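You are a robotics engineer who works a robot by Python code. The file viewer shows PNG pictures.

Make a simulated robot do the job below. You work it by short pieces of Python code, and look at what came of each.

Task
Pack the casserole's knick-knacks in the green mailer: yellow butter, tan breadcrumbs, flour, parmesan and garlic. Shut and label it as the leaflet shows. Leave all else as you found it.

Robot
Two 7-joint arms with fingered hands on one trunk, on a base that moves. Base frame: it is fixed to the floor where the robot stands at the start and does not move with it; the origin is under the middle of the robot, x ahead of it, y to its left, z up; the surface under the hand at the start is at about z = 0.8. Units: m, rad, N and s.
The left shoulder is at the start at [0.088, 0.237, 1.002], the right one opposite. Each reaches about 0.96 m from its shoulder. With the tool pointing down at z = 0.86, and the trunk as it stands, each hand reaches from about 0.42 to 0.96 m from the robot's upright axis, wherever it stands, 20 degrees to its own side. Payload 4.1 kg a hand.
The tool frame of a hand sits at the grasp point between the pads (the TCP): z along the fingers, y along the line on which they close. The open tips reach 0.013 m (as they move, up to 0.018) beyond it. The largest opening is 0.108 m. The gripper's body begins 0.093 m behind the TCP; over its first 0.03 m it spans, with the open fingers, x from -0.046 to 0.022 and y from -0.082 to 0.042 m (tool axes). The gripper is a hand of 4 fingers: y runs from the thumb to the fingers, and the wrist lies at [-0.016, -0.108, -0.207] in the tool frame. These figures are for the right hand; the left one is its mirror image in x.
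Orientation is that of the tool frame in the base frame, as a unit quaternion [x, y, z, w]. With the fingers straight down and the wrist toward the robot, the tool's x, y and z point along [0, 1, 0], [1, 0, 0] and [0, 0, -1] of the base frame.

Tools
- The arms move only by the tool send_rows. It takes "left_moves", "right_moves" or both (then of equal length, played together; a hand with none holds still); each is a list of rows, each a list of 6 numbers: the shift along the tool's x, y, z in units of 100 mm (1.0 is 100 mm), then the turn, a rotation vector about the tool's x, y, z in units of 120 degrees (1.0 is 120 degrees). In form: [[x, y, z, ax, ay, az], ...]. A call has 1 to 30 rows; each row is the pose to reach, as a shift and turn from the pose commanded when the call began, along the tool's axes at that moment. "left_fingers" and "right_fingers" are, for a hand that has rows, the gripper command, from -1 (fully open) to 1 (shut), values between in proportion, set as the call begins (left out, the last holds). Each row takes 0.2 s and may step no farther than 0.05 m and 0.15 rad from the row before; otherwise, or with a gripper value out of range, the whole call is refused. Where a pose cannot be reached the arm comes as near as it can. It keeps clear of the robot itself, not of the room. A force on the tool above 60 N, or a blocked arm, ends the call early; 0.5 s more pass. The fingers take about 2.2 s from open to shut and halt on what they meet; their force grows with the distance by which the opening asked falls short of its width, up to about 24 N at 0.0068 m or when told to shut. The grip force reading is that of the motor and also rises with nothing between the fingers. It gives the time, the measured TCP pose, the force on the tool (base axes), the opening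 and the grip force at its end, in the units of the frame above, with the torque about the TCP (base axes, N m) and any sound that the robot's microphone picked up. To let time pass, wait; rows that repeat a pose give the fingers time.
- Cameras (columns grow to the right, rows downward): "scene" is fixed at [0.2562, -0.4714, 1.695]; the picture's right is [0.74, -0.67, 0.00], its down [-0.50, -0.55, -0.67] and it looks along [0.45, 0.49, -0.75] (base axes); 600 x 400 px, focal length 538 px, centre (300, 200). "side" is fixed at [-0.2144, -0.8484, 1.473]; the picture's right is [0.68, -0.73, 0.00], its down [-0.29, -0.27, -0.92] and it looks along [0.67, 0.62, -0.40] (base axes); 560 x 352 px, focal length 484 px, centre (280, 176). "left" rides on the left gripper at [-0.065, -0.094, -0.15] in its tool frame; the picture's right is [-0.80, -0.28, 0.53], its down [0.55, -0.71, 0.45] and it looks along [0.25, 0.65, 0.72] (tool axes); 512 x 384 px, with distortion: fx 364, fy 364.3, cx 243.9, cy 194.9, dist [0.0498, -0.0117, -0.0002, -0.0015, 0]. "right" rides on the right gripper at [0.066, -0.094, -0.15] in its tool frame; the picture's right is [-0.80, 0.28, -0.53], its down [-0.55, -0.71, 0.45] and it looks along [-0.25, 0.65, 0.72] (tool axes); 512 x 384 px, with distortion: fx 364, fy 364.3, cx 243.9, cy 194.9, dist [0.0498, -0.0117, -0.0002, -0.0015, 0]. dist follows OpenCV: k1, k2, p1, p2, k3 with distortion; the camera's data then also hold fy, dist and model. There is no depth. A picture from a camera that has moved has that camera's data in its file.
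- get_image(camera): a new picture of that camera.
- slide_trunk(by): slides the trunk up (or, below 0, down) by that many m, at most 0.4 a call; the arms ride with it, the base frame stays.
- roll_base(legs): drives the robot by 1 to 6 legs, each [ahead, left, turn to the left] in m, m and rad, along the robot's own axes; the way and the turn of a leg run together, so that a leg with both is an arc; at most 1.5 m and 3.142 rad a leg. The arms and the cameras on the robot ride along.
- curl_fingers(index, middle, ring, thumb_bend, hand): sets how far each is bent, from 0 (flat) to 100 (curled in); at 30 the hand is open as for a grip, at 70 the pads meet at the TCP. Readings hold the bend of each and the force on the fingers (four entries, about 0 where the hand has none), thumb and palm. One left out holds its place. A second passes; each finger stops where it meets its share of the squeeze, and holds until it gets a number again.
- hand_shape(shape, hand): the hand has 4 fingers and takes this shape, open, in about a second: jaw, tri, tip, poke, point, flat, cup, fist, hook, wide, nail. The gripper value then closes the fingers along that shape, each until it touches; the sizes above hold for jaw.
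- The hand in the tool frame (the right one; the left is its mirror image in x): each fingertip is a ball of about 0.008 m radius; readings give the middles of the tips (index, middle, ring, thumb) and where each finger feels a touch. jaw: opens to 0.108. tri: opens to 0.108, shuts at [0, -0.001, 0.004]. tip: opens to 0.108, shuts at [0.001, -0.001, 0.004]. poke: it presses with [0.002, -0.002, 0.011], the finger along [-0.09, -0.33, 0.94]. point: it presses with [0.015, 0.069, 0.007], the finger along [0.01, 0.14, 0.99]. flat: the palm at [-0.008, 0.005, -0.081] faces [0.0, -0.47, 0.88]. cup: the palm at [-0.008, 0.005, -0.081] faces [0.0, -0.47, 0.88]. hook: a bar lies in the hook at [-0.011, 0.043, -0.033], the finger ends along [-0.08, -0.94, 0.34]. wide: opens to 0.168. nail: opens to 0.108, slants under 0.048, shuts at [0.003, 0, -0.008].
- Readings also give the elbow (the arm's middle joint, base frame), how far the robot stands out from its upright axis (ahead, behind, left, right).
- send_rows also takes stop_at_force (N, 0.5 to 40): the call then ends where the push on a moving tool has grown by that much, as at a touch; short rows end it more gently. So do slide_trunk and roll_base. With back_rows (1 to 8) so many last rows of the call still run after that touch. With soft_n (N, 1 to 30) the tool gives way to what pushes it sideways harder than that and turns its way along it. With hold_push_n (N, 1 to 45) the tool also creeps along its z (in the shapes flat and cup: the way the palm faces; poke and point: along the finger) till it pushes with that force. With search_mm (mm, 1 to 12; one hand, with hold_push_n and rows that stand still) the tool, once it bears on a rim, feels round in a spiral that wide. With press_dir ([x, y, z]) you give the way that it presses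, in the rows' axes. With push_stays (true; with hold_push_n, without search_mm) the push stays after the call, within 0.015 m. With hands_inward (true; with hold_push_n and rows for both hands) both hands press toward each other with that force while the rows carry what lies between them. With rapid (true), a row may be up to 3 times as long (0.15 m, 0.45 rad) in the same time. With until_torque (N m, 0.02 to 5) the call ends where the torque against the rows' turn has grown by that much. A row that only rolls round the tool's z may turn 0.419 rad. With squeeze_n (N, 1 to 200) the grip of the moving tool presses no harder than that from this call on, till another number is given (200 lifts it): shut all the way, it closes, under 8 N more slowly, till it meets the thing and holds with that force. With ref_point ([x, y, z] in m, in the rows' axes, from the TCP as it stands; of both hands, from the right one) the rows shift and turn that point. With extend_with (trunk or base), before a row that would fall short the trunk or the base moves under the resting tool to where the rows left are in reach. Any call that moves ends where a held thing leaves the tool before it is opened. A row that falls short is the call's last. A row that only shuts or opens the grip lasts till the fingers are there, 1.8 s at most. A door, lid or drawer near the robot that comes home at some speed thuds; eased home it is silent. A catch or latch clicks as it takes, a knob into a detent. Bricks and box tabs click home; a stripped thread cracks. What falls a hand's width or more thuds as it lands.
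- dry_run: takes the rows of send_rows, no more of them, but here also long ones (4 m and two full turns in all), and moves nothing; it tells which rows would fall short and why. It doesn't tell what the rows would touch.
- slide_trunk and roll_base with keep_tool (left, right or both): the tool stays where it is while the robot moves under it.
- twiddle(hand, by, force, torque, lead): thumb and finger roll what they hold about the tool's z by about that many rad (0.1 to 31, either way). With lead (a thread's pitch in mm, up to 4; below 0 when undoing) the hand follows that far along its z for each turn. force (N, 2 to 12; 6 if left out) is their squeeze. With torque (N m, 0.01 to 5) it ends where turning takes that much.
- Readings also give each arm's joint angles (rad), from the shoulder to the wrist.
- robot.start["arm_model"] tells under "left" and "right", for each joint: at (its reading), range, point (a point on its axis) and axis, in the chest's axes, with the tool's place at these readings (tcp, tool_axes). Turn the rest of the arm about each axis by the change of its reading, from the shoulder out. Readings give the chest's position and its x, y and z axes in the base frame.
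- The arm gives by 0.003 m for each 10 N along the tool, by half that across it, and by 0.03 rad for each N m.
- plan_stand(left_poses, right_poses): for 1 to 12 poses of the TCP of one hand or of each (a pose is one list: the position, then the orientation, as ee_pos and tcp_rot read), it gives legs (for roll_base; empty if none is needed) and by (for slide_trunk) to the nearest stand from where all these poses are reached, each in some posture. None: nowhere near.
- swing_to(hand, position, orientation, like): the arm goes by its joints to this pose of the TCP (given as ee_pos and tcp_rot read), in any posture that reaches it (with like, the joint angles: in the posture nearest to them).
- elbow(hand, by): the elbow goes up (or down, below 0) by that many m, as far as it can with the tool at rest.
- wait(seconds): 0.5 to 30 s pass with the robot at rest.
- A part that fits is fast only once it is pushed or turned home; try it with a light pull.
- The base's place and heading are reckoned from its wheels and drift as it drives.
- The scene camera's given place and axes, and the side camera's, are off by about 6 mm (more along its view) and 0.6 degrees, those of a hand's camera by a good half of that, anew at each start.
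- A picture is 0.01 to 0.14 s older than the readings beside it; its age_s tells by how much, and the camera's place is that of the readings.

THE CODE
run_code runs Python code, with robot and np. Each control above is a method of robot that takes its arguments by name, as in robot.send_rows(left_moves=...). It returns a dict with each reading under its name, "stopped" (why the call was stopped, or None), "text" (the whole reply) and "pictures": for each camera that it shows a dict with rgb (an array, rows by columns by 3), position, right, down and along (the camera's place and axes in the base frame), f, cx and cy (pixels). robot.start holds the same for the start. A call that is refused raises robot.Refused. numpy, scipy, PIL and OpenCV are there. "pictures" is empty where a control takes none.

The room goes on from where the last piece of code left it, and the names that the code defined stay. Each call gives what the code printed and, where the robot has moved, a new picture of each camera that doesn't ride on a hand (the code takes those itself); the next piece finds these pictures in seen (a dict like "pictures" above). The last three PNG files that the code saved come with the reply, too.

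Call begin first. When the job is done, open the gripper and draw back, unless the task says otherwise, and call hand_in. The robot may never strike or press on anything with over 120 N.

Request:
begin()

```text
The code runs in /workdir/runs/start0.
time_s: 0.0
left_ee_pos: [0.6537, 0.2192, 0.9133]
left_tcp_rot: [0.707, 0.707, 0.0, -0.001]
left_wrist_force: [-0.6, 0.6, 0.0]
left_moment: [-0.03, 0.06, -0.02]
left_opening: 0.1077
left_grasp_force: 0.0
left_shape: jaw
left_bend: [30.0, 30.0, 30.0, 30.0]
left_finger forces: [0.0, 0.1, 0.0, 0.0, 0.0, 0.1]
left_fingertips: [[-0.0094, 0.0608, 0.0042], [0.01, 0.0619, 0.0038], [0.0284, 0.0622, -0.0005], [0.0076, -0.0605, 0.002]]
left_joint angles: [0.96, 0.665, -0.34, 2.049, 0.747, -2.016, 0.852]
left_elbow: [0.4028, 0.4154, 0.8654]
right_ee_pos: [0.565, -0.4165, 0.9226]
right_tcp_rot: [0.707, 0.707, 0.001, 0.0]
right_wrist_force: [0.6, -0.1, -0.6]
right_moment: [0.0, 0.01, 0.04]
right_opening: 0.1076
right_grasp_force: 0.1
right_shape: jaw
right_bend: [30.0, 30.0, 30.0, 30.0]
right_finger forces: [0.0, 0.0, 0.0, 0.0, 0.1, 0.0]
right_fingertips: [[0.0093, 0.0605, 0.0044], [-0.0103, 0.062, 0.0045], [-0.028, 0.0621, 0.0003], [-0.0067, -0.0605, 0.0022]]
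right_joint angles: [0.805, 1.635, -0.468, 1.822, -1.655, 1.243, -2.662]
right_elbow: [0.1815, -0.6041, 1.0609]
trunk travel left (down, up): [-0.5, 0.44]
robot x, y, heading: [0.0039, -0.0012, 0.002]
stands out: [0.735, 0.289, 0.491, 0.677]
chest position: [0.0027, -0.0001, 0.9935]
chest axes: [[1.0, 0.0, -0.0038], [0.0, 1.0, 0.0011], [0.0038, -0.0011, 1.0]]
at 0 s; pictures: scene, side
```

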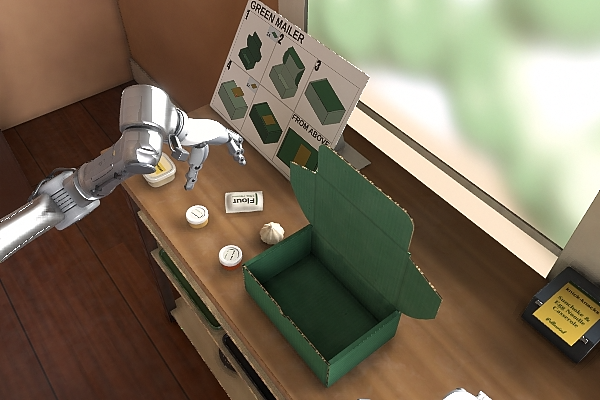

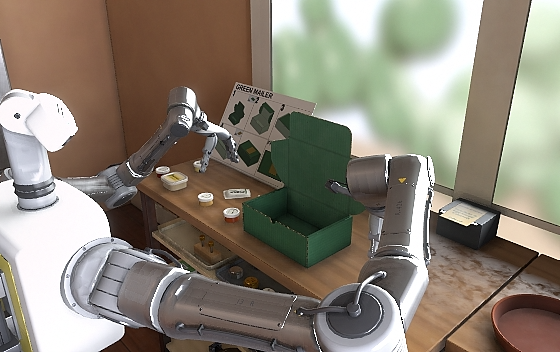

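```python
from PIL import Image
import numpy as np, cv2, time
print(robot.start.keys())
print(robot.start['arm_model'])
def save(p, name, s=2, crop=None):
    im=Image.fromarray(p['rgb'])
    if crop: im=im.crop(crop)
    im=im.resize((int(im.width*s),int(im.height*s)),Image.LANCZOS)
    im.save(name)
P={}
for c in ['scene','left','right']:
    r=robot.get_image(camera=c)
    P[c]=r['pictures'][c]
    print({k:v for k,v in P[c].items() if k!='rgb'})
save(P['scene'],'a.png',2.5); save(P['left'],'b.png'); save(P['right'],'c.png')
```

```text
dict_keys(['stopped', 'text', 'time_s', 'left_ee_pos', 'left_tcp_rot', 'left_wrist_force', 'left_moment', 'left_opening', 'left_grasp_force', 'left_shape', 'left_bend', 'left_finger forces', 'left_fingertips', 'left_joint angles', 'left_elbow', 'right_ee_pos', 'right_tcp_rot', 'right_wrist_force', 'right_moment', 'right_opening', 'right_grasp_force', 'right_shape', 'right_bend', 'right_finger forces', 'right_fingertips', 'right_joint angles', 'right_elbow', 'trunk travel left (down, up)', 'robot x, y, heading', 'stands out', 'chest position', 'chest axes', 'pictures', 'arm_model'])
{'left': {'at': [0.96028, 0.66462, -0.34104, 2.04937, 0.74683, -2.0162, 0.85224], 'range': [[-1.15192, 2.96706], [-0.40143, 2.56563], [-2.56563, 2.56563], [0.03491, 2.51327], [-2.86234, 2.86234], [-2.00713, 2.00713], [-3.00197, 3.00197]], 'point': [[0.0662, 0.1667, 0.0004], [0.084, 0.2376, 0.0092], [0.1721, 0.2948, -0.0371], [0.3977, 0.4125, -0.127], [0.4508, 0.3474, -0.0555], [0.5371, 0.238, 0.1321], [0.5705, 0.238, 0.0884]], 'axis': [[0.0011, -0.9557, -0.2945], [0.5703, -0.2413, 0.7852], [-0.7671, -0.4985, 0.4038], [0.0864, -0.704, -0.705], [-0.2111, 0.6786, -0.7035], [-0.598, -0.659, -0.4562], [-0.6068, 0.0004, 0.7949]], 'slides': [False, False, False, False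, False, False, False], 'tcp': [0.6467, 0.2217, -0.0741], 'tool_axes': [[-0.0005, 1.0, -0.0009], [1.0, 0.0005, 0.0062], [0.0062, -0.0009, -1.0]]}, 'right': {'at': [0.8046, 1.6345, -0.46705, 1.82195, -1.65387, 1.24337, -2.66215], 'range': [[-1.15192, 2.96706], [-0.40143, 2.56563], [-2.56563, 2.56563], [0.03491, 2.51327], [-2.86234, 2.86234], [-2.00713, 2.00713], [-3.00197, 3.00197]], 'point': [[0.0662, -0.1646, 0.0007], [0.0819, -0.2362, 0.0072], [0.1012, -0.3484, 0.0226], [0.1757, -0.6038, 0.0679], [0.2793, -0.5858, 0.1012], [0.4489, -0.4298, 0.1399], [0.4823, -0.4298, 0.0962]], 'axis': [[-0.0011, -0.955, 0.2965], [-0.6907, -0.2137, -0.6908], [0.1682, -0.9766, 0.1339], [-0.3169, 0.0751, 0.9455], [0.8624, 0.4378, 0.2543], [-0.3671, 0.8866, -0.2813], [0.6074, -0.0005, -0.7944]], 'slides': [False, False, False, False, False, False, False], 'tcp': [0.5586, -0.4137, -0.0663], 'tool_axes': [[-0.0008, 1.0, -0.0012], [1.0, 0.0008, 0.007], [0.007, -0.0012, -1.0]]}}
{'position': array([ 0.2562, -0.4714,  1.695 ]), 'right': array([ 0.7399, -0.6727,  0.    ]), 'down': array([-0.5019, -0.552 , -0.6658]), 'along': array([ 0.4479,  0.4927, -0.7461]), 'f': 537.5, 'cx': 300.0, 'cy': 200.0, 'age_s': 0.033}
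{'position': array([0.5607, 0.1538, 1.0658]), 'right': array([-0.2844, -0.7963, -0.5339]), 'down': array([-0.7061,  0.5506, -0.4452]), 'along': array([ 0.6485,  0.2505, -0.7188]), 'f': 364.0, 'cx': 243.9, 'cy': 194.9, 'fy': 364.3, 'dist': array([ 0.0498, -0.0117, -0.0002, -0.0015,  0.    ]), 'model': 'radial', 'age_s': 0.042}
{'position': array([ 0.4726, -0.3512,  1.0729]), 'right': array([ 0.2847, -0.7978,  0.5314]), 'down': array([-0.7049, -0.5499, -0.448 ]), 'along': array([ 0.6496, -0.2471, -0.719 ]), 'f': 364.0, 'cx': 243.9, 'cy': 194.9, 'fy': 364.3, 'dist': array([ 0.0498, -0.0117, -0.0002, -0.0015,  0.    ]), 'model': 'radial', 'age_s': 0.03}
at 0 s; pictures: a.png, b.png, c.png
```

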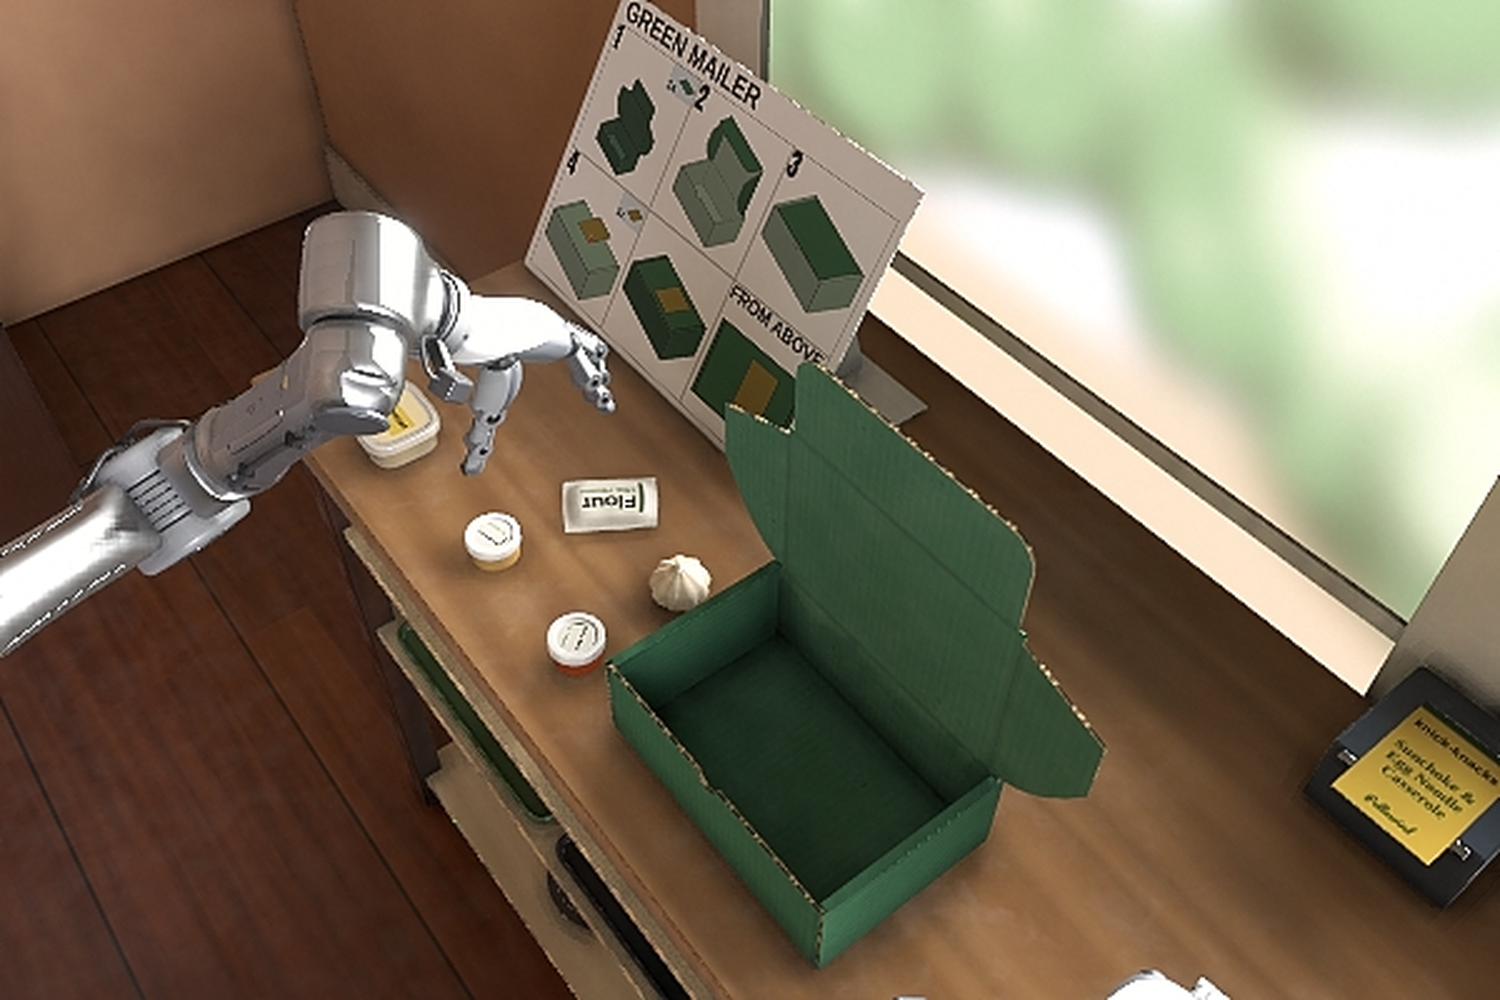

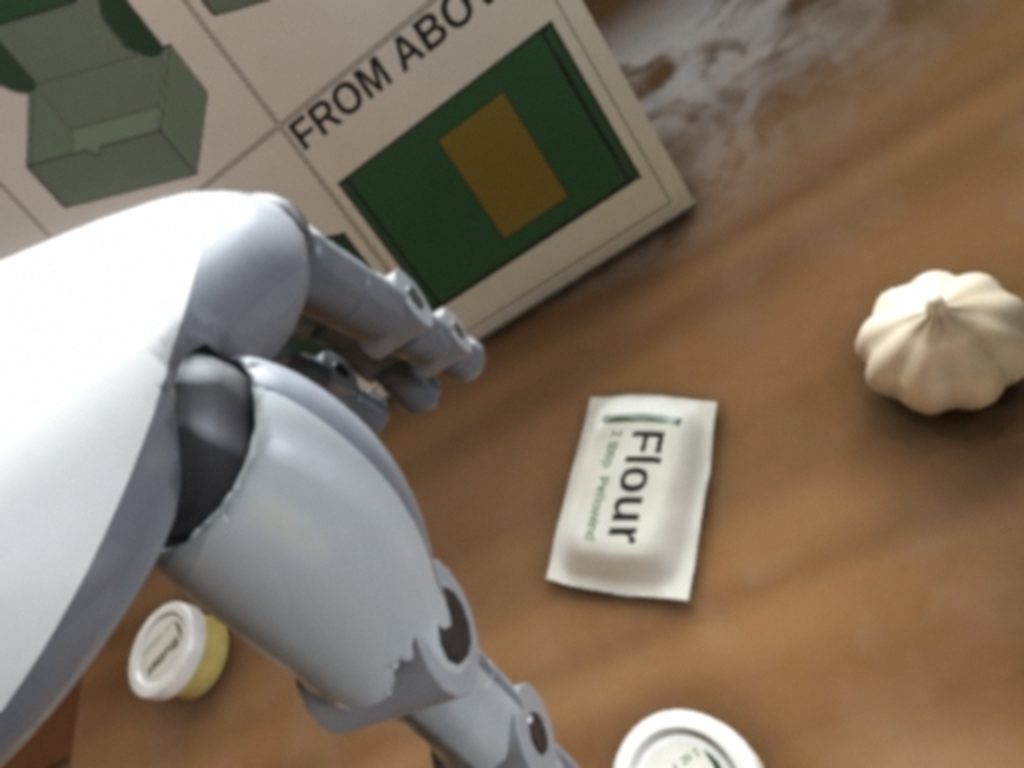

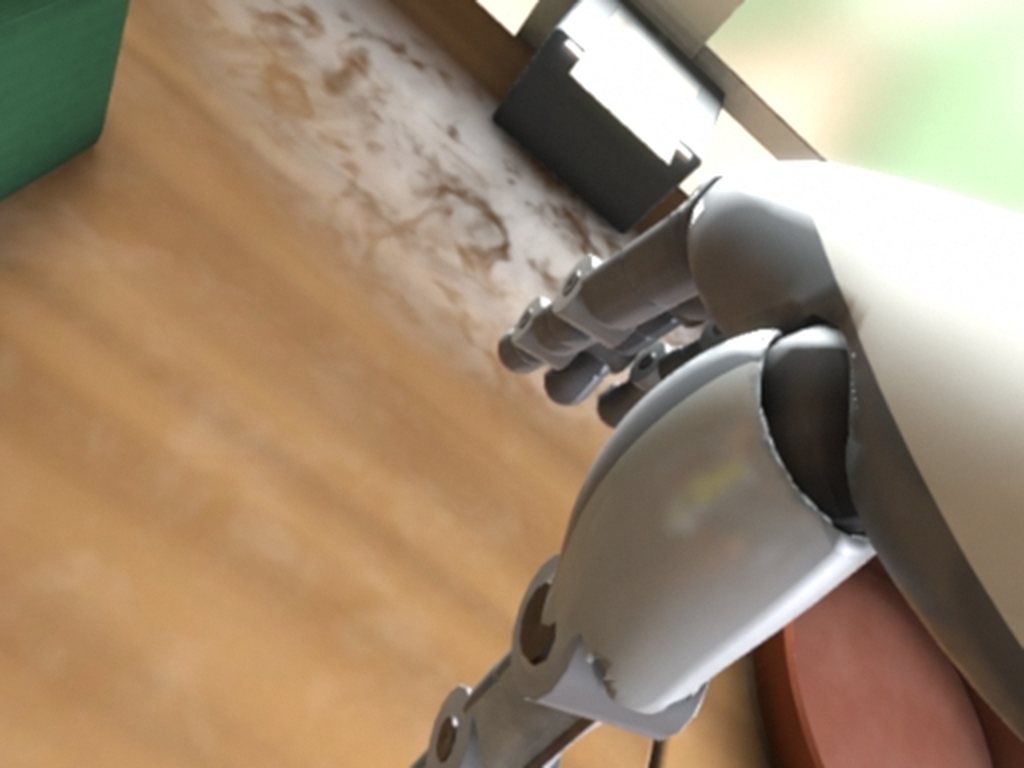

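```python
from scipy.spatial.transform import Rotation as Rot, Slerp
np.set_printoptions(precision=4,suppress=True,linewidth=160)
def ray(p,u,v):
    if 'dist' in p:
        K=np.array([[p['f'],0,p['cx']],[0,p.get('fy',p['f']),p['cy']],[0,0,1]])
        x,y=cv2.undistortPoints(np.array([[[u,v]]],float),K,np.array(p['dist'],float))[0,0]
    else:
        x=(u-p['cx'])/p['f']; y=(v-p['cy'])/p['f']
    d=x*np.array(p['right'])+y*np.array(p['down'])+np.array(p['along'])
    return np.array(p['position']),d/np.linalg.norm(d)
def onz(p,u,v,z):
    o,d=ray(p,u,v); return o+d*(z-o[2])/d[2]
def tri(obs):
    A=np.zeros((3,3));b=np.zeros(3);rs=[]
    for p,u,v in obs:
        o,d=ray(p,u,v);M=np.eye(3)-np.outer(d,d);A+=M;b+=M@o;rs.append((o,M))
    X=np.linalg.solve(A,b)
    return X,np.array([np.linalg.norm(M@(X-o)) for o,M in rs])
def proj(p,X):
    X=np.atleast_2d(X)-np.array(p['position'])
    c=np.stack([X@p['right'],X@p['down'],X@p['along']],1)
    x=c[:,0]/c[:,2];y=c[:,1]/c[:,2]
    if 'dist' in p:
        k1,k2,p1,p2,k3=p['dist'];r2=x*x+y*y;g=1+k1*r2+k2*r2**2+k3*r2**3
        x,y=x*g+2*p1*x*y+p2*(r2+2*x*x), y*g+p1*(r2+2*y*y)+2*p2*x*y
    return np.stack([p['f']*x+p['cx'],p.get('fy',p['f'])*y+p['cy']],1).squeeze()
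def pic(c):
    return robot.get_image(camera=c)['pictures'][c]
P['side']=pic('side')
s=P['scene']
for n,(u,v),z in [('garlic',(680,585),.82),('flour',(610,505),.805),('cupA',(493,535),.83),('cupB',(577,637),.83),('tub',(400,420),.83),
   ('box FR bottom',(818,967),.8),('box BR bottom',(990,840),.8),('box FL bottom',(615,725),.8),('label c',(1420,785),.87)]:
    print(n,onz(s,u/2.5,v/2.5,z))
save(P['side'],'a.png',4,(120,60,520,330))
save(P['scene'],'b.png',6,(200,0,380,190))
```

```text
garlic [0.6754 0.0757 0.82  ]
flour [0.6948 0.1953 0.805 ]
cupA [0.5885 0.2163 0.83  ]
cupB [0.5766 0.0844 0.83  ]
tub [0.6052 0.3866 0.83  ]
box FR bottom [ 0.5409 -0.2271  0.8   ]
box BR bottom [ 0.6996 -0.2435  0.8   ]
box FL bottom [0.5584 0.0169 0.8   ]
label c [ 0.9167 -0.434   0.87  ]
at 0 s; pictures: a.png, b.png
```

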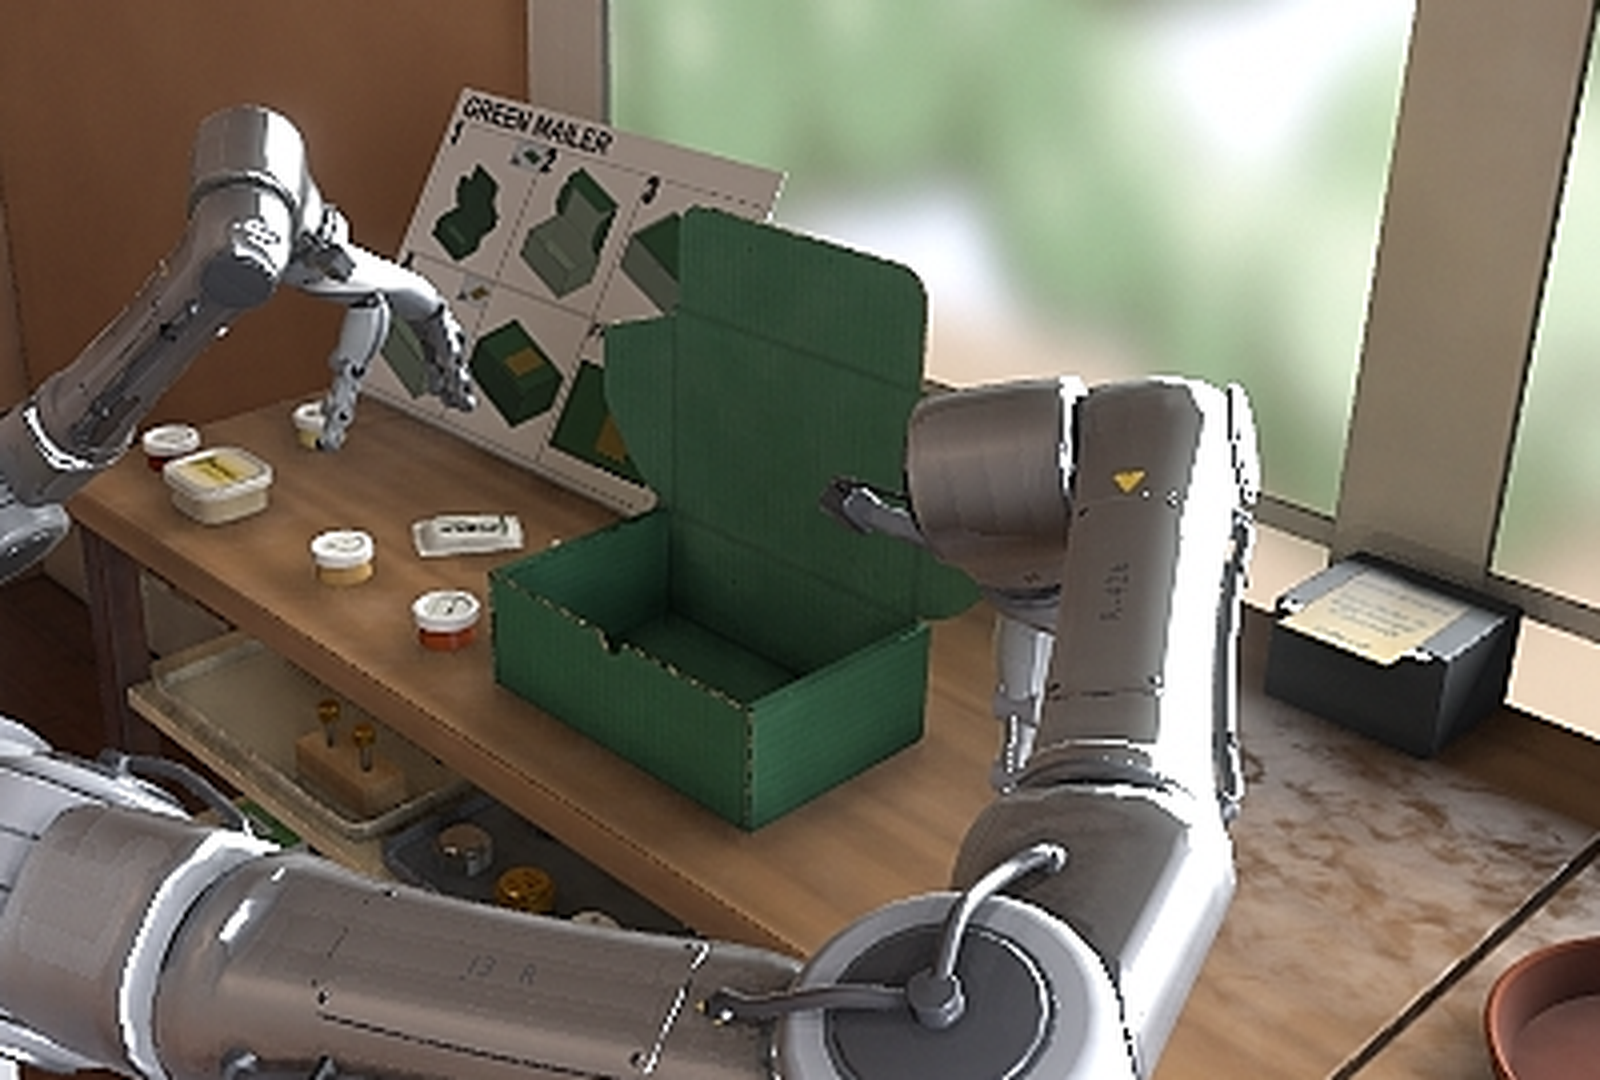

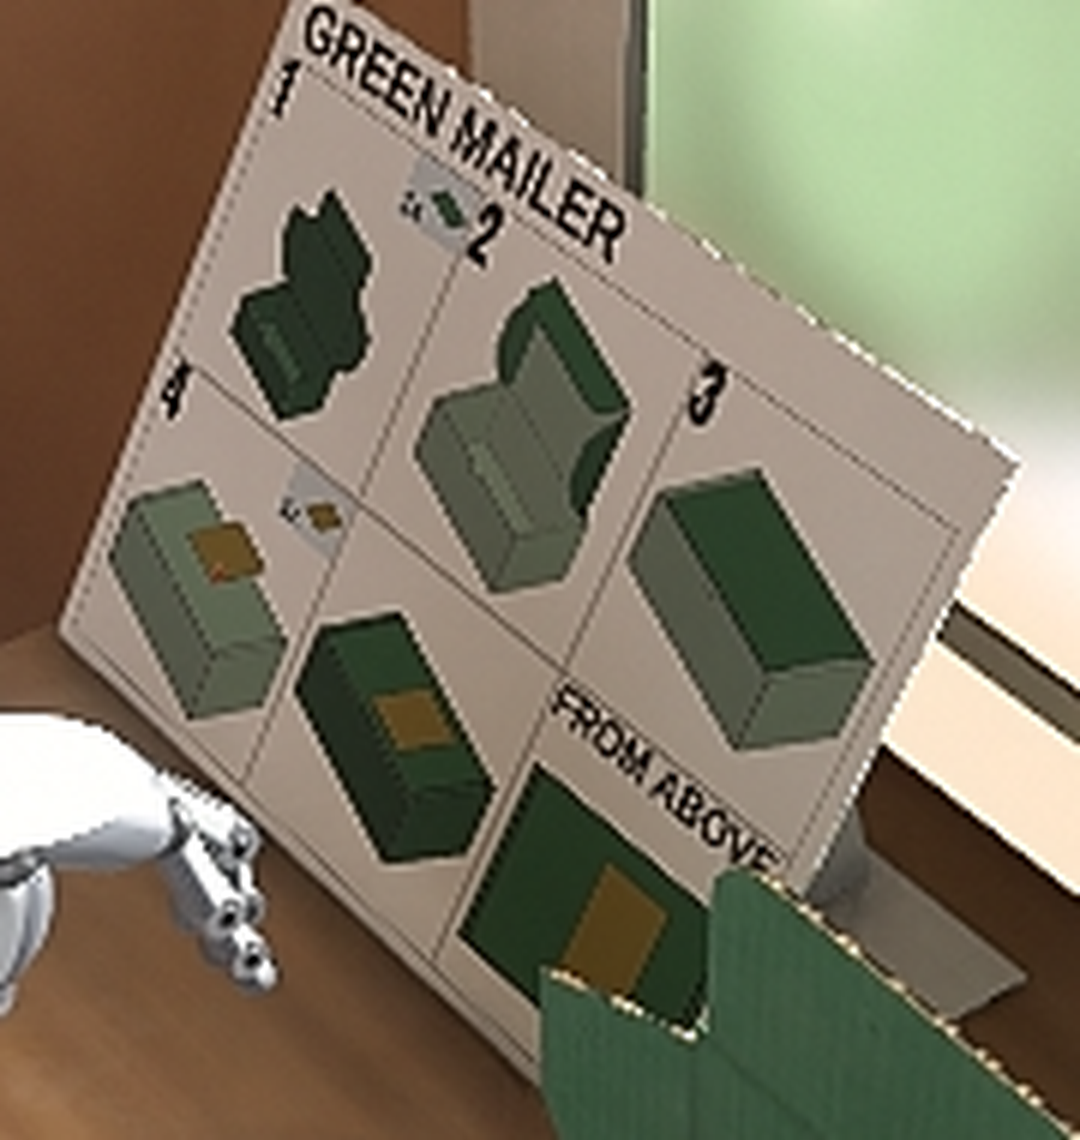

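```python
S={'r':robot.start}
def upd(r):
    S['r']=r; return r
def pose(h):
    r=S['r']; return np.array(r[h+'_ee_pos'],float),Rot.from_quat(r[h+'_tcp_rot'])
DOWN=Rot.from_matrix(np.array([[0,1,0],[1,0,0],[0,0,-1.]]).T)
def Rz(d): return Rot.from_euler('z',d,degrees=True)
def Ry(d): return Rot.from_euler('y',d,degrees=True)
def Rx(d): return Rot.from_euler('x',d,degrees=True)
def interp(p0,R0,p1,R1,step=0.03,astep=0.1,n=None):
    ang=(R0.inv()*R1).magnitude()
    if n is None: n=max(1,int(np.ceil(max(np.linalg.norm(p1-p0)/step,ang/astep))))
    rv=(R0.inv()*R1).as_rotvec()
    return [(p0+(p1-p0)*k/n,R0*Rot.from_rotvec(rv*k/n)) for k in range(1,n+1)]
def torows(p0,R0,path):
    return [list(map(float,np.r_[R0.inv().apply(p-p0)*10,(R0.inv()*R).as_rotvec()/(2*np.pi/3)])) for p,R in path]
def brief(r,h):
    f=r.get(h+'_finger forces')
    print(h,'t%.1f'%r['time_s'],'stop:',r['stopped'],'pos',np.array(r[h+'_ee_pos']),'F',np.array(r[h+'_wrist_force']),'open',r[h+'_opening'],'g',r[h+'_grasp_force'],'ff',f)
    for l in r['text'].split('\n'):
        k=l.split(':')[0]
        if k not in r and l.strip() and not l.startswith('at '): print('   >',l)
    for k in r:
        if 'sound' in k or 'heard' in k: print('   sound>',k,r[k])
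def mkpath(h,wps,step=0.03,astep=0.1):
    p,R=pose(h);path=[]
    for w in wps:
        if isinstance(w,tuple): p1,R1=w
        else: p1,R1=w,None
        p1=p if p1 is None else np.array(p1,float); R1=R if R1 is None else R1
        path+=interp(p,R,p1,R1,step,astep);p,R=p1,R1
    return path
def run(h,path,fingers=None,quiet=False,**kw):
    i=0
    while i<len(path):
        p0,R0=pose(h)
        a={h+'_moves':torows(p0,R0,path[i:i+30])}
        if fingers is not None and i==0: a[h+'_fingers']=fingers
        r=upd(robot.send_rows(**a,**kw)); i+=30
        if r['stopped']: break
    if not quiet or r['stopped']: brief(r,h)
    p,R=pose(h);e=np.linalg.norm(p-path[-1][0]);ea=(R.inv()*path[-1][1]).magnitude()
    if e>0.004 or ea>0.03: print('  !! off target %.4f m %.3f rad'%(e,ea))
    return r
def go(h,*wps,step=0.03,astep=0.1,**kw):
    return run(h,mkpath(h,wps,step,astep),**kw)
def dry(h,*wps):
    p0,R0=pose(h);path=mkpath(h,wps,0.08,0.3)
    r=robot.dry_run(**{h+'_moves':torows(p0,R0,path[:30])}); print(r['text']); return r
CAM={'left':(np.array([-0.065,-0.094,-0.15]),np.array([[-0.80,-0.28,0.53],[0.55,-0.71,0.45],[0.25,0.65,0.72]])),
     'right':(np.array([0.066,-0.094,-0.15]),np.array([[-0.80,0.28,-0.53],[-0.55,-0.71,0.45],[-0.25,0.65,0.72]]))}
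dry('left',[0.62,0.22,1.02],([0.64,0.25,1.06],Ry(-25)*DOWN))
```

```text
every row is in reach
left fingertips at the last pose, as now bent (base frame): [[0.696, 0.243, 1.084], [0.697, 0.262, 1.084], [0.695, 0.28, 1.088], [0.584, 0.259, 1.034]]
at 0 s; pictures: scene, side
```

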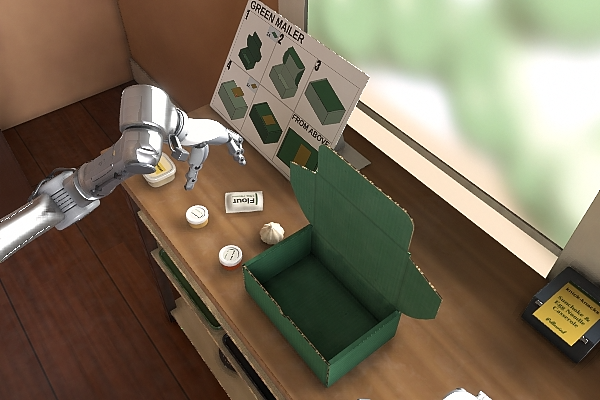

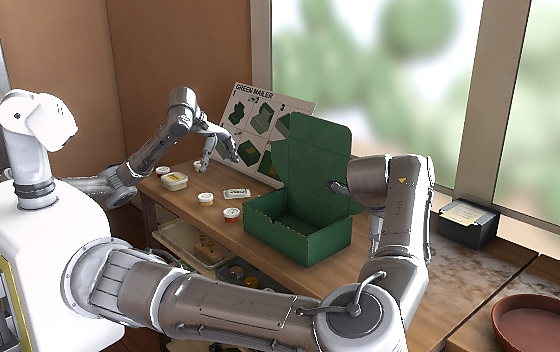

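```python
go('left',[0.63,0.22,1.0],([0.64,0.42,1.02],Ry(-25)*DOWN))
P['l1']=pic('left');save(P['l1'],'a.png',3)
```

```text
left t3.1 stop: None pos [0.6392 0.4192 1.0196] F [0.4 0.  0.3] open 0.1077 g 0.1 ff [0.0, 0.1, 0.0, 0.0, 0.0, 0.0]
at 3 s; pictures: scene, side, a.png
```

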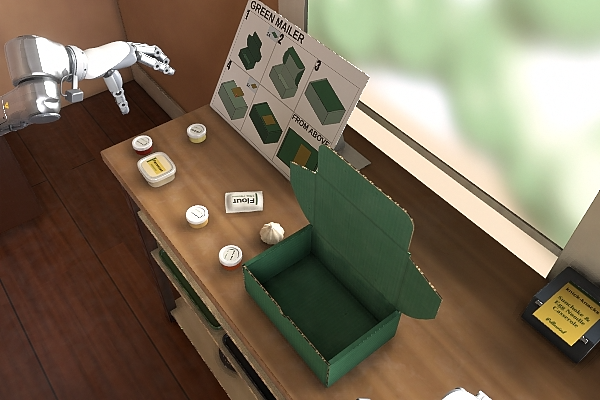

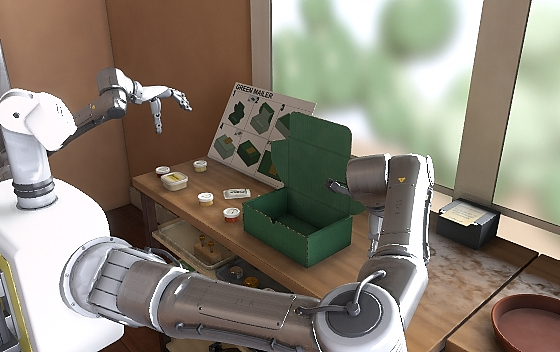

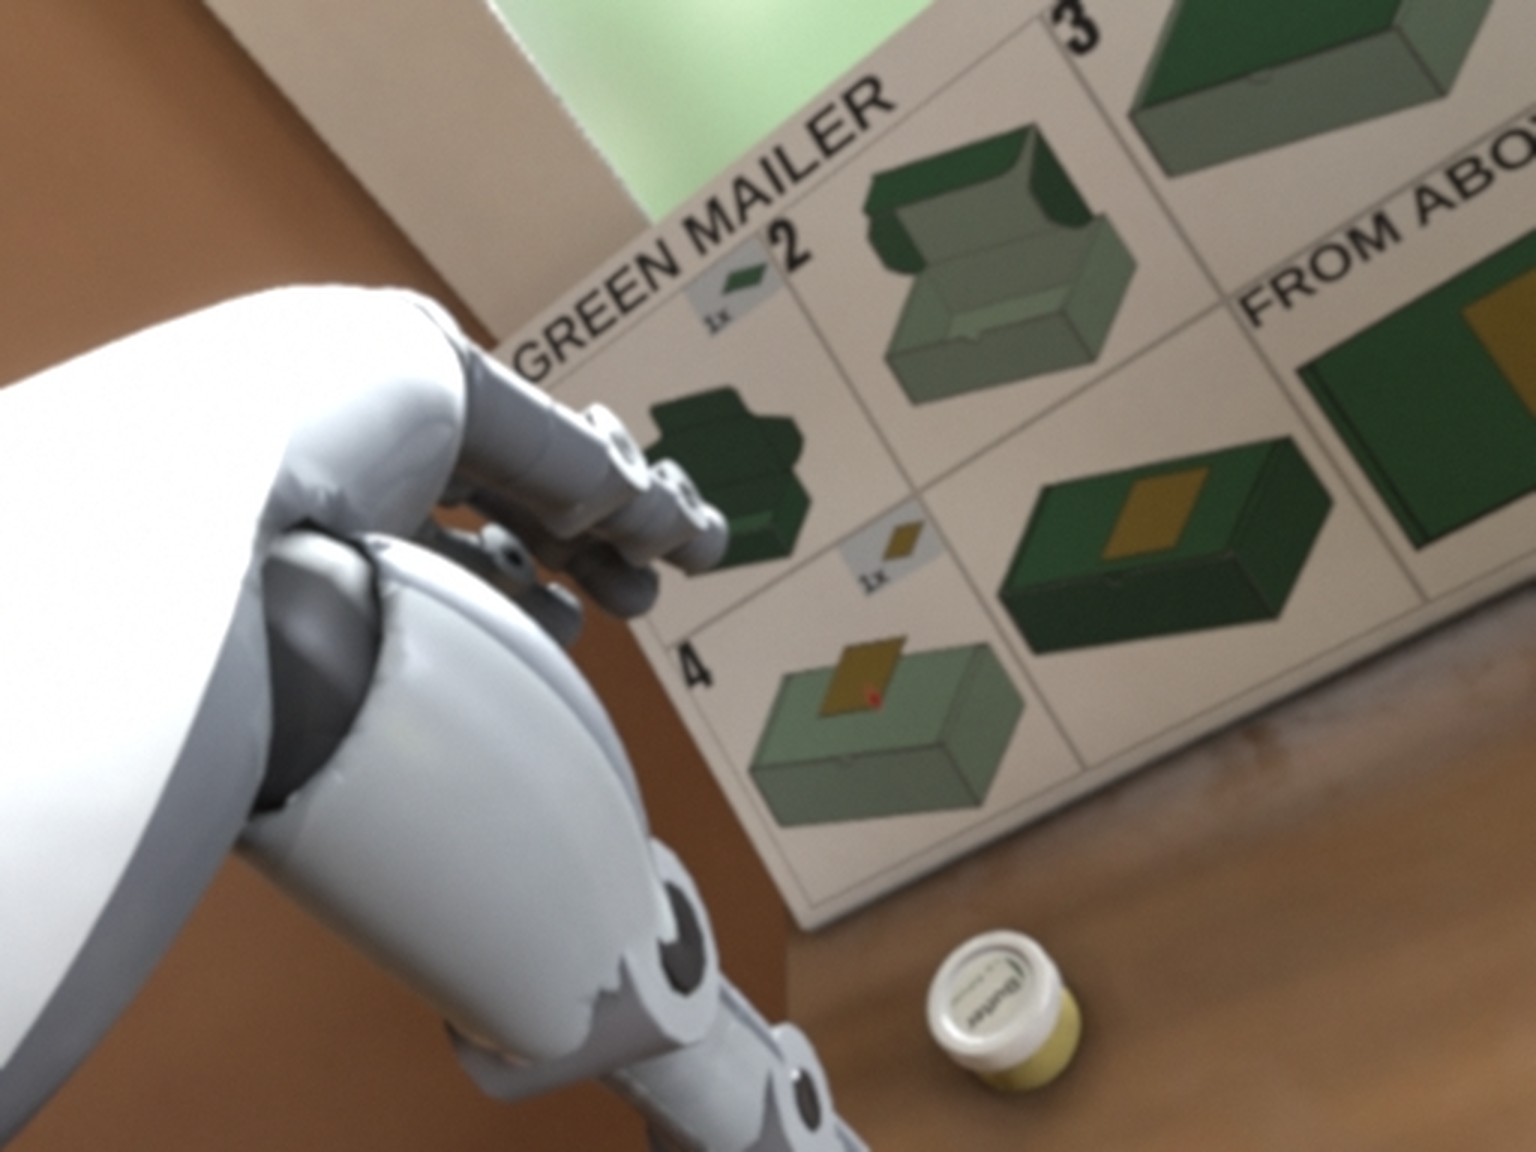

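```python
go('left',([0.64,0.31,1.04],Ry(-25)*DOWN))
P['l2']=pic('left');save(P['l2'],'a.png',3)
go('left',([0.56,0.45,0.98],Ry(10)*DOWN))
P['l3']=pic('left');save(P['l3'],'b.png',3)
go('left',([0.54,0.24,0.96],Ry(10)*DOWN))
P['l4']=pic('left');save(P['l4'],'c.png',3)
```

```text
left t4.4 stop: None pos [0.6395 0.3125 1.0421] F [-0.1  0.   0.7] open 0.1077 g 0.1 ff [0.0, 0.0, 0.1, 0.0, 0.1, 0.0]
left t6.3 stop: None pos [0.5603 0.4491 0.9811] F [-1.3  0.8  0.1] open 0.1077 g 0.1 ff [0.1, 0.0, 0.1, 0.0, 0.1, 0.1]
left t8.5 stop: None pos [0.5419 0.2401 0.9572] F [ 0.4 -0.1  0.2] open 0.1077 g 0.1 ff [0.0, 0.1, 0.1, 0.1, 0.1, 0.0]
at 9 s; pictures: scene, side, a.png, b.png, c.png
```

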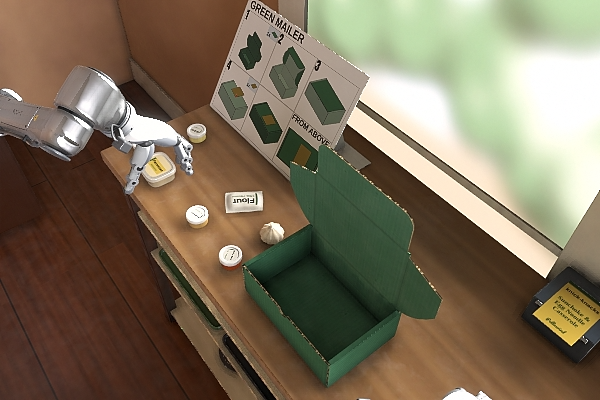

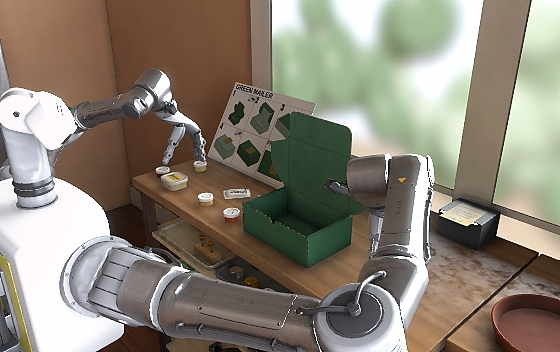

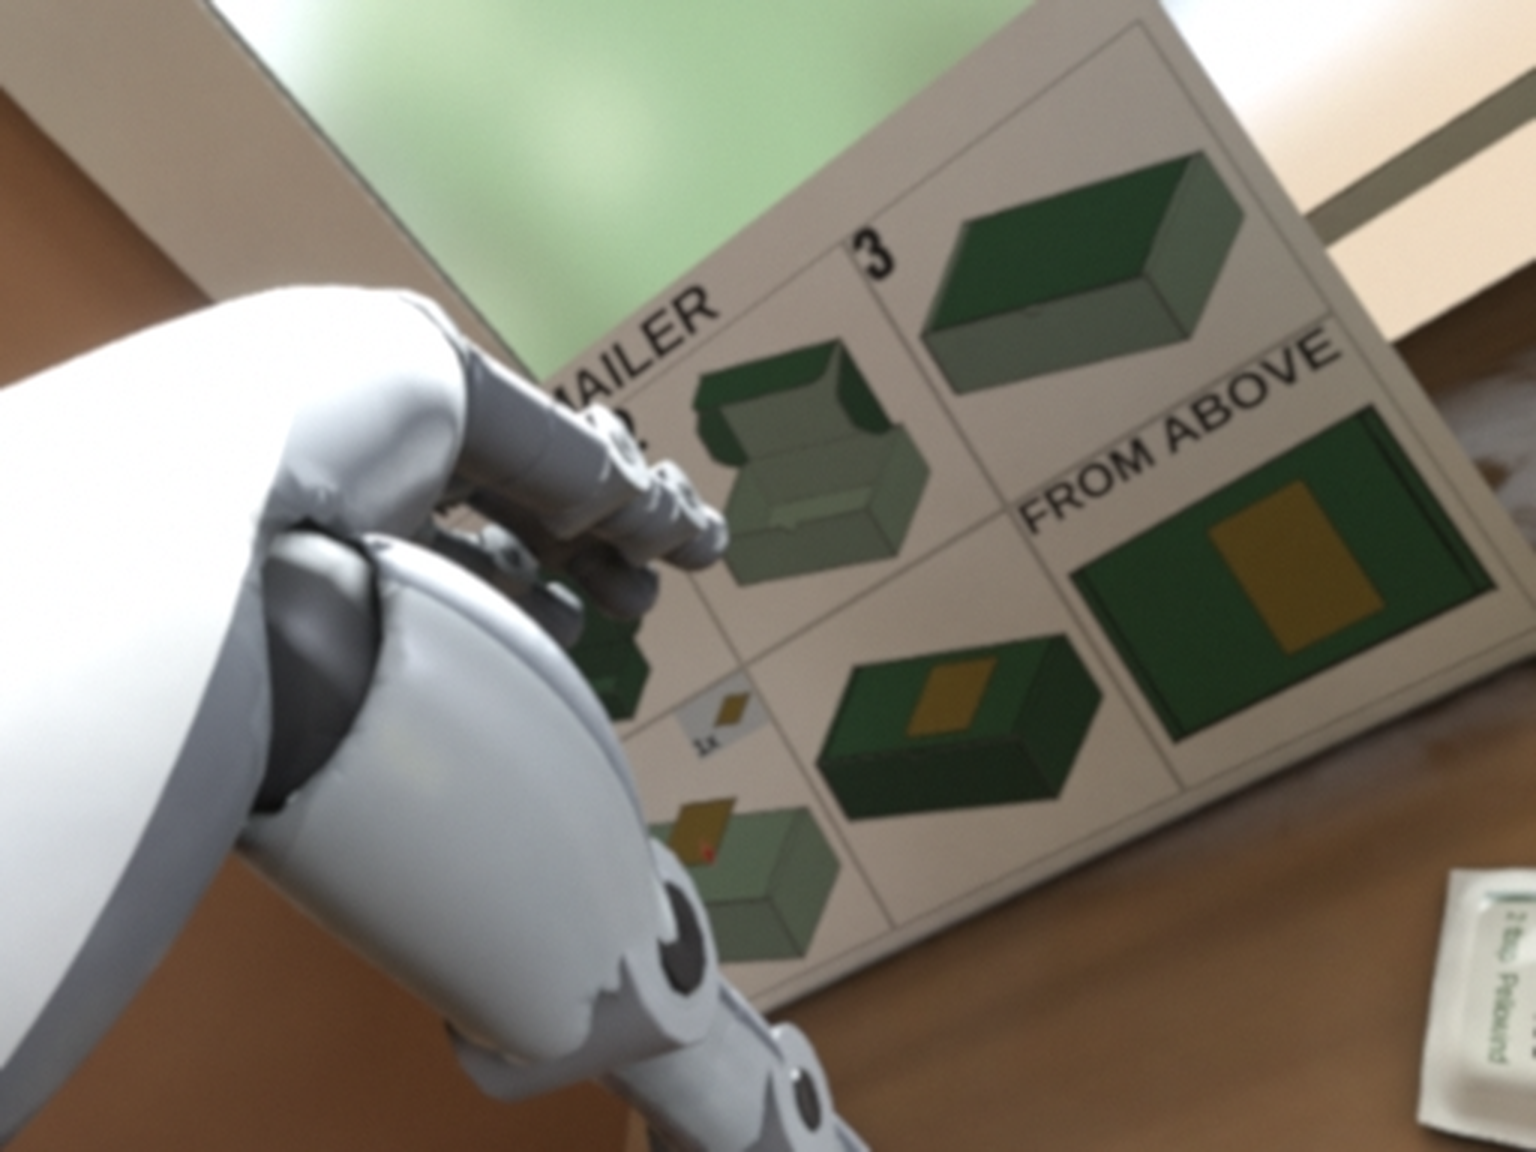

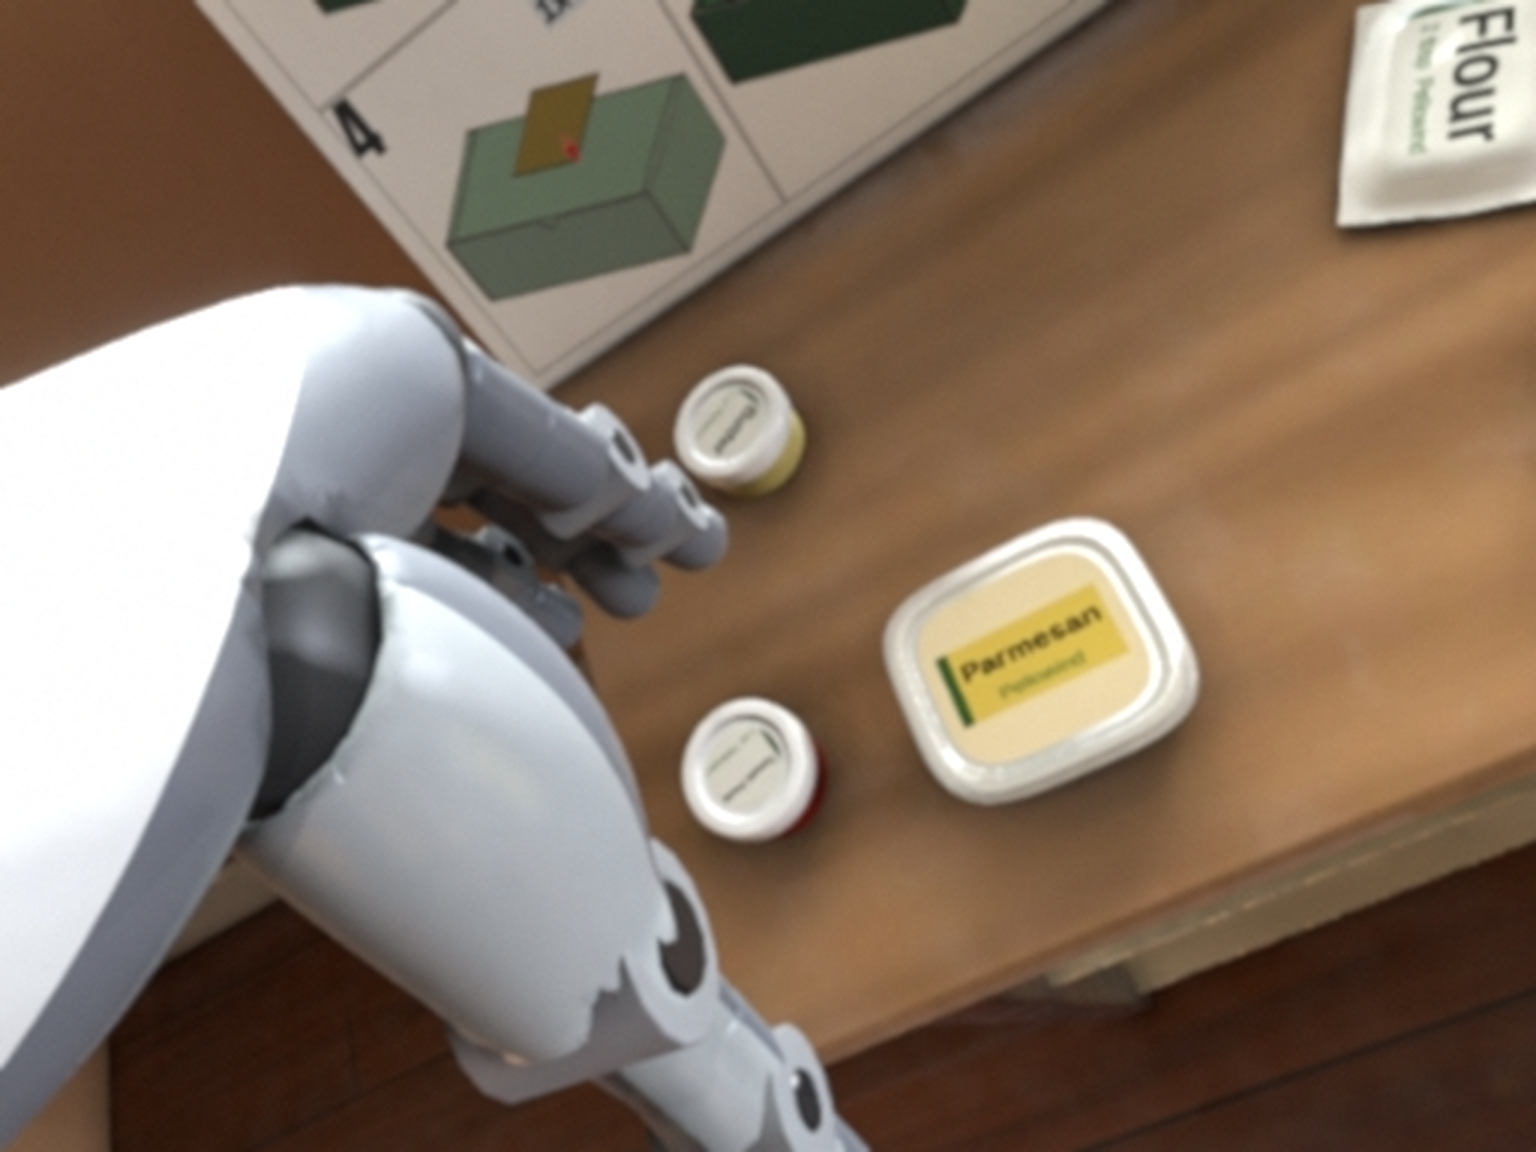

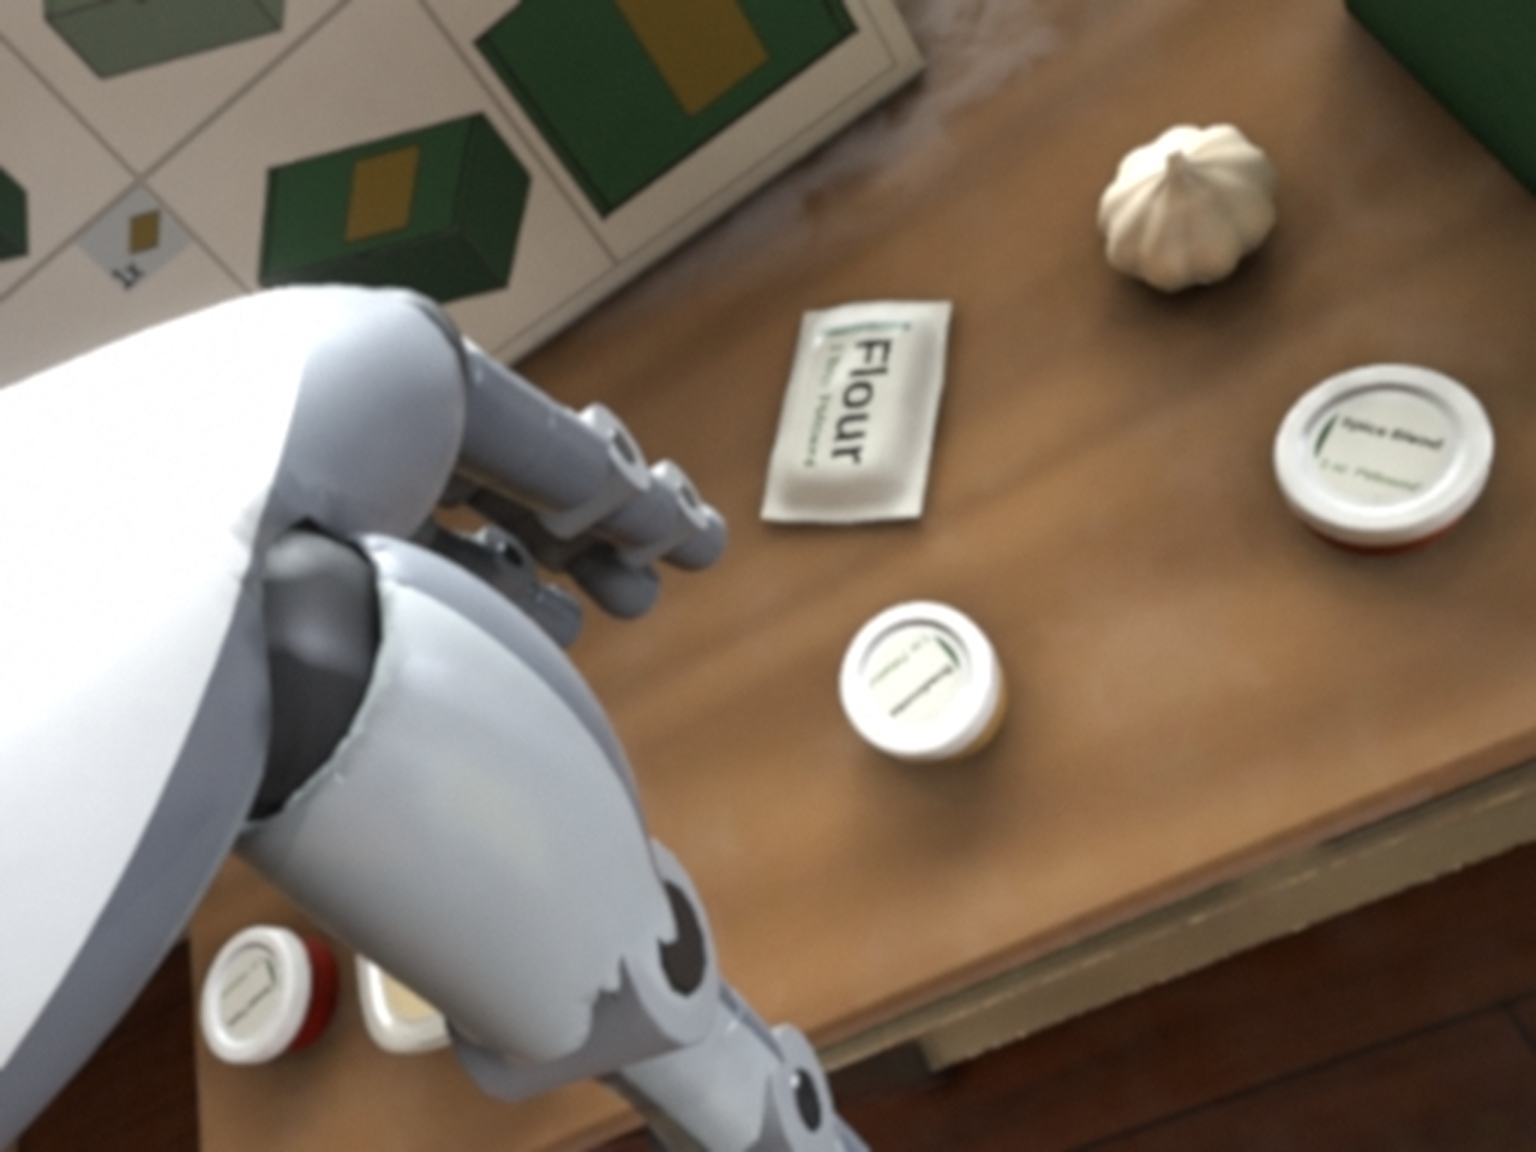

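```python
sc=seen['scene'];sd=seen['side']
l0=P['left'];l1,l2,l3,l4=P['l1'],P['l2'],P['l3'],P['l4']
print('butter top',tri([(l1,993/3,996/3),(l3,732/3,423/3),(l0,168/2,650/2)]))
print('tomato top',tri([(l3,749/3,769/3),(l4,255/3,993/3)]))
print('garlic tip',tri([(l0,935/2,305/2),(l4,1175/3,157/3)]))
for n,a,b in [('f1',(590,396),(804,311)),('f2',(717,401),(951,302)),('f3',(690,601),(919,517)),('f4',(546,579),(762,518))]:
    print(n,tri([(l0,a[0]/2,a[1]/2),(l4,b[0]/3,b[1]/3)]))
print('f4',tri([(l3,1338/3,226/3),(l4,762/3,518/3),(l0,273,289.5)]))
print('leaflet BR',tri([(l0,694/2,204/2),(l4,922/3,66/3)]))
print('leaflet BL',tri([(l1,808/3,930/3),(l3,545/3,390/3)]))
go('left',[0.54,0.22,1.02],([0.53,0.03,1.02],Ry(5)*DOWN))
P['l5']=pic('left');save(P['l5'],'a.png',3)
go('left',([0.52,-0.06,1.02],Ry(-10)*DOWN))
P['l6']=pic('left');save(P['l6'],'b.png',3)
save(sc,'c.png',5,(90,110,300,290))
```

```text
butter top (array([0.7582, 0.4512, 0.8233]), array([0.0019, 0.0013, 0.0007]))
tomato top (array([0.6336, 0.5008, 0.8242]), array([0.0002, 0.0002]))
garlic tip (array([0.6921, 0.0843, 0.8321]), array([0., 0.]))
f1 (array([0.765 , 0.2023, 0.7951]), array([0.0003, 0.0003]))
f2 (array([0.7289, 0.1564, 0.7917]), array([0.0002, 0.0002]))
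f3 (array([0.6611, 0.2057, 0.7937]), array([0.0001, 0.0001]))
f4 (array([0.6962, 0.2545, 0.7969]), array([0.0005, 0.0005]))
f4 (array([0.6926, 0.2525, 0.8027]), array([0.0005, 0.0006, 0.001 ]))
leaflet BR (array([0.8294, 0.1133, 0.7939]), array([0.0002, 0.0002]))
leaflet BL (array([0.7959, 0.5019, 0.8571]), array([0.0006, 0.0006]))
left t11.6 stop: None pos [0.5287 0.0286 1.021 ] F [-0.6  0.1  0.2] open 0.1077 g 0.1 ff [0.0, 0.0, 0.0, 0.0, 0.0, 0.0]
left t13.2 stop: None pos [ 0.5189 -0.0612  1.0241] F [-0.8 -0.4 -0.9] open 0.1077 g 0.1 ff [0.0, 0.0, 0.0, 0.0, 0.1, 0.0]
  !! off target 0.0044 m 0.005 rad
at 13 s; pictures: scene, side, a.png, b.png, c.png
```

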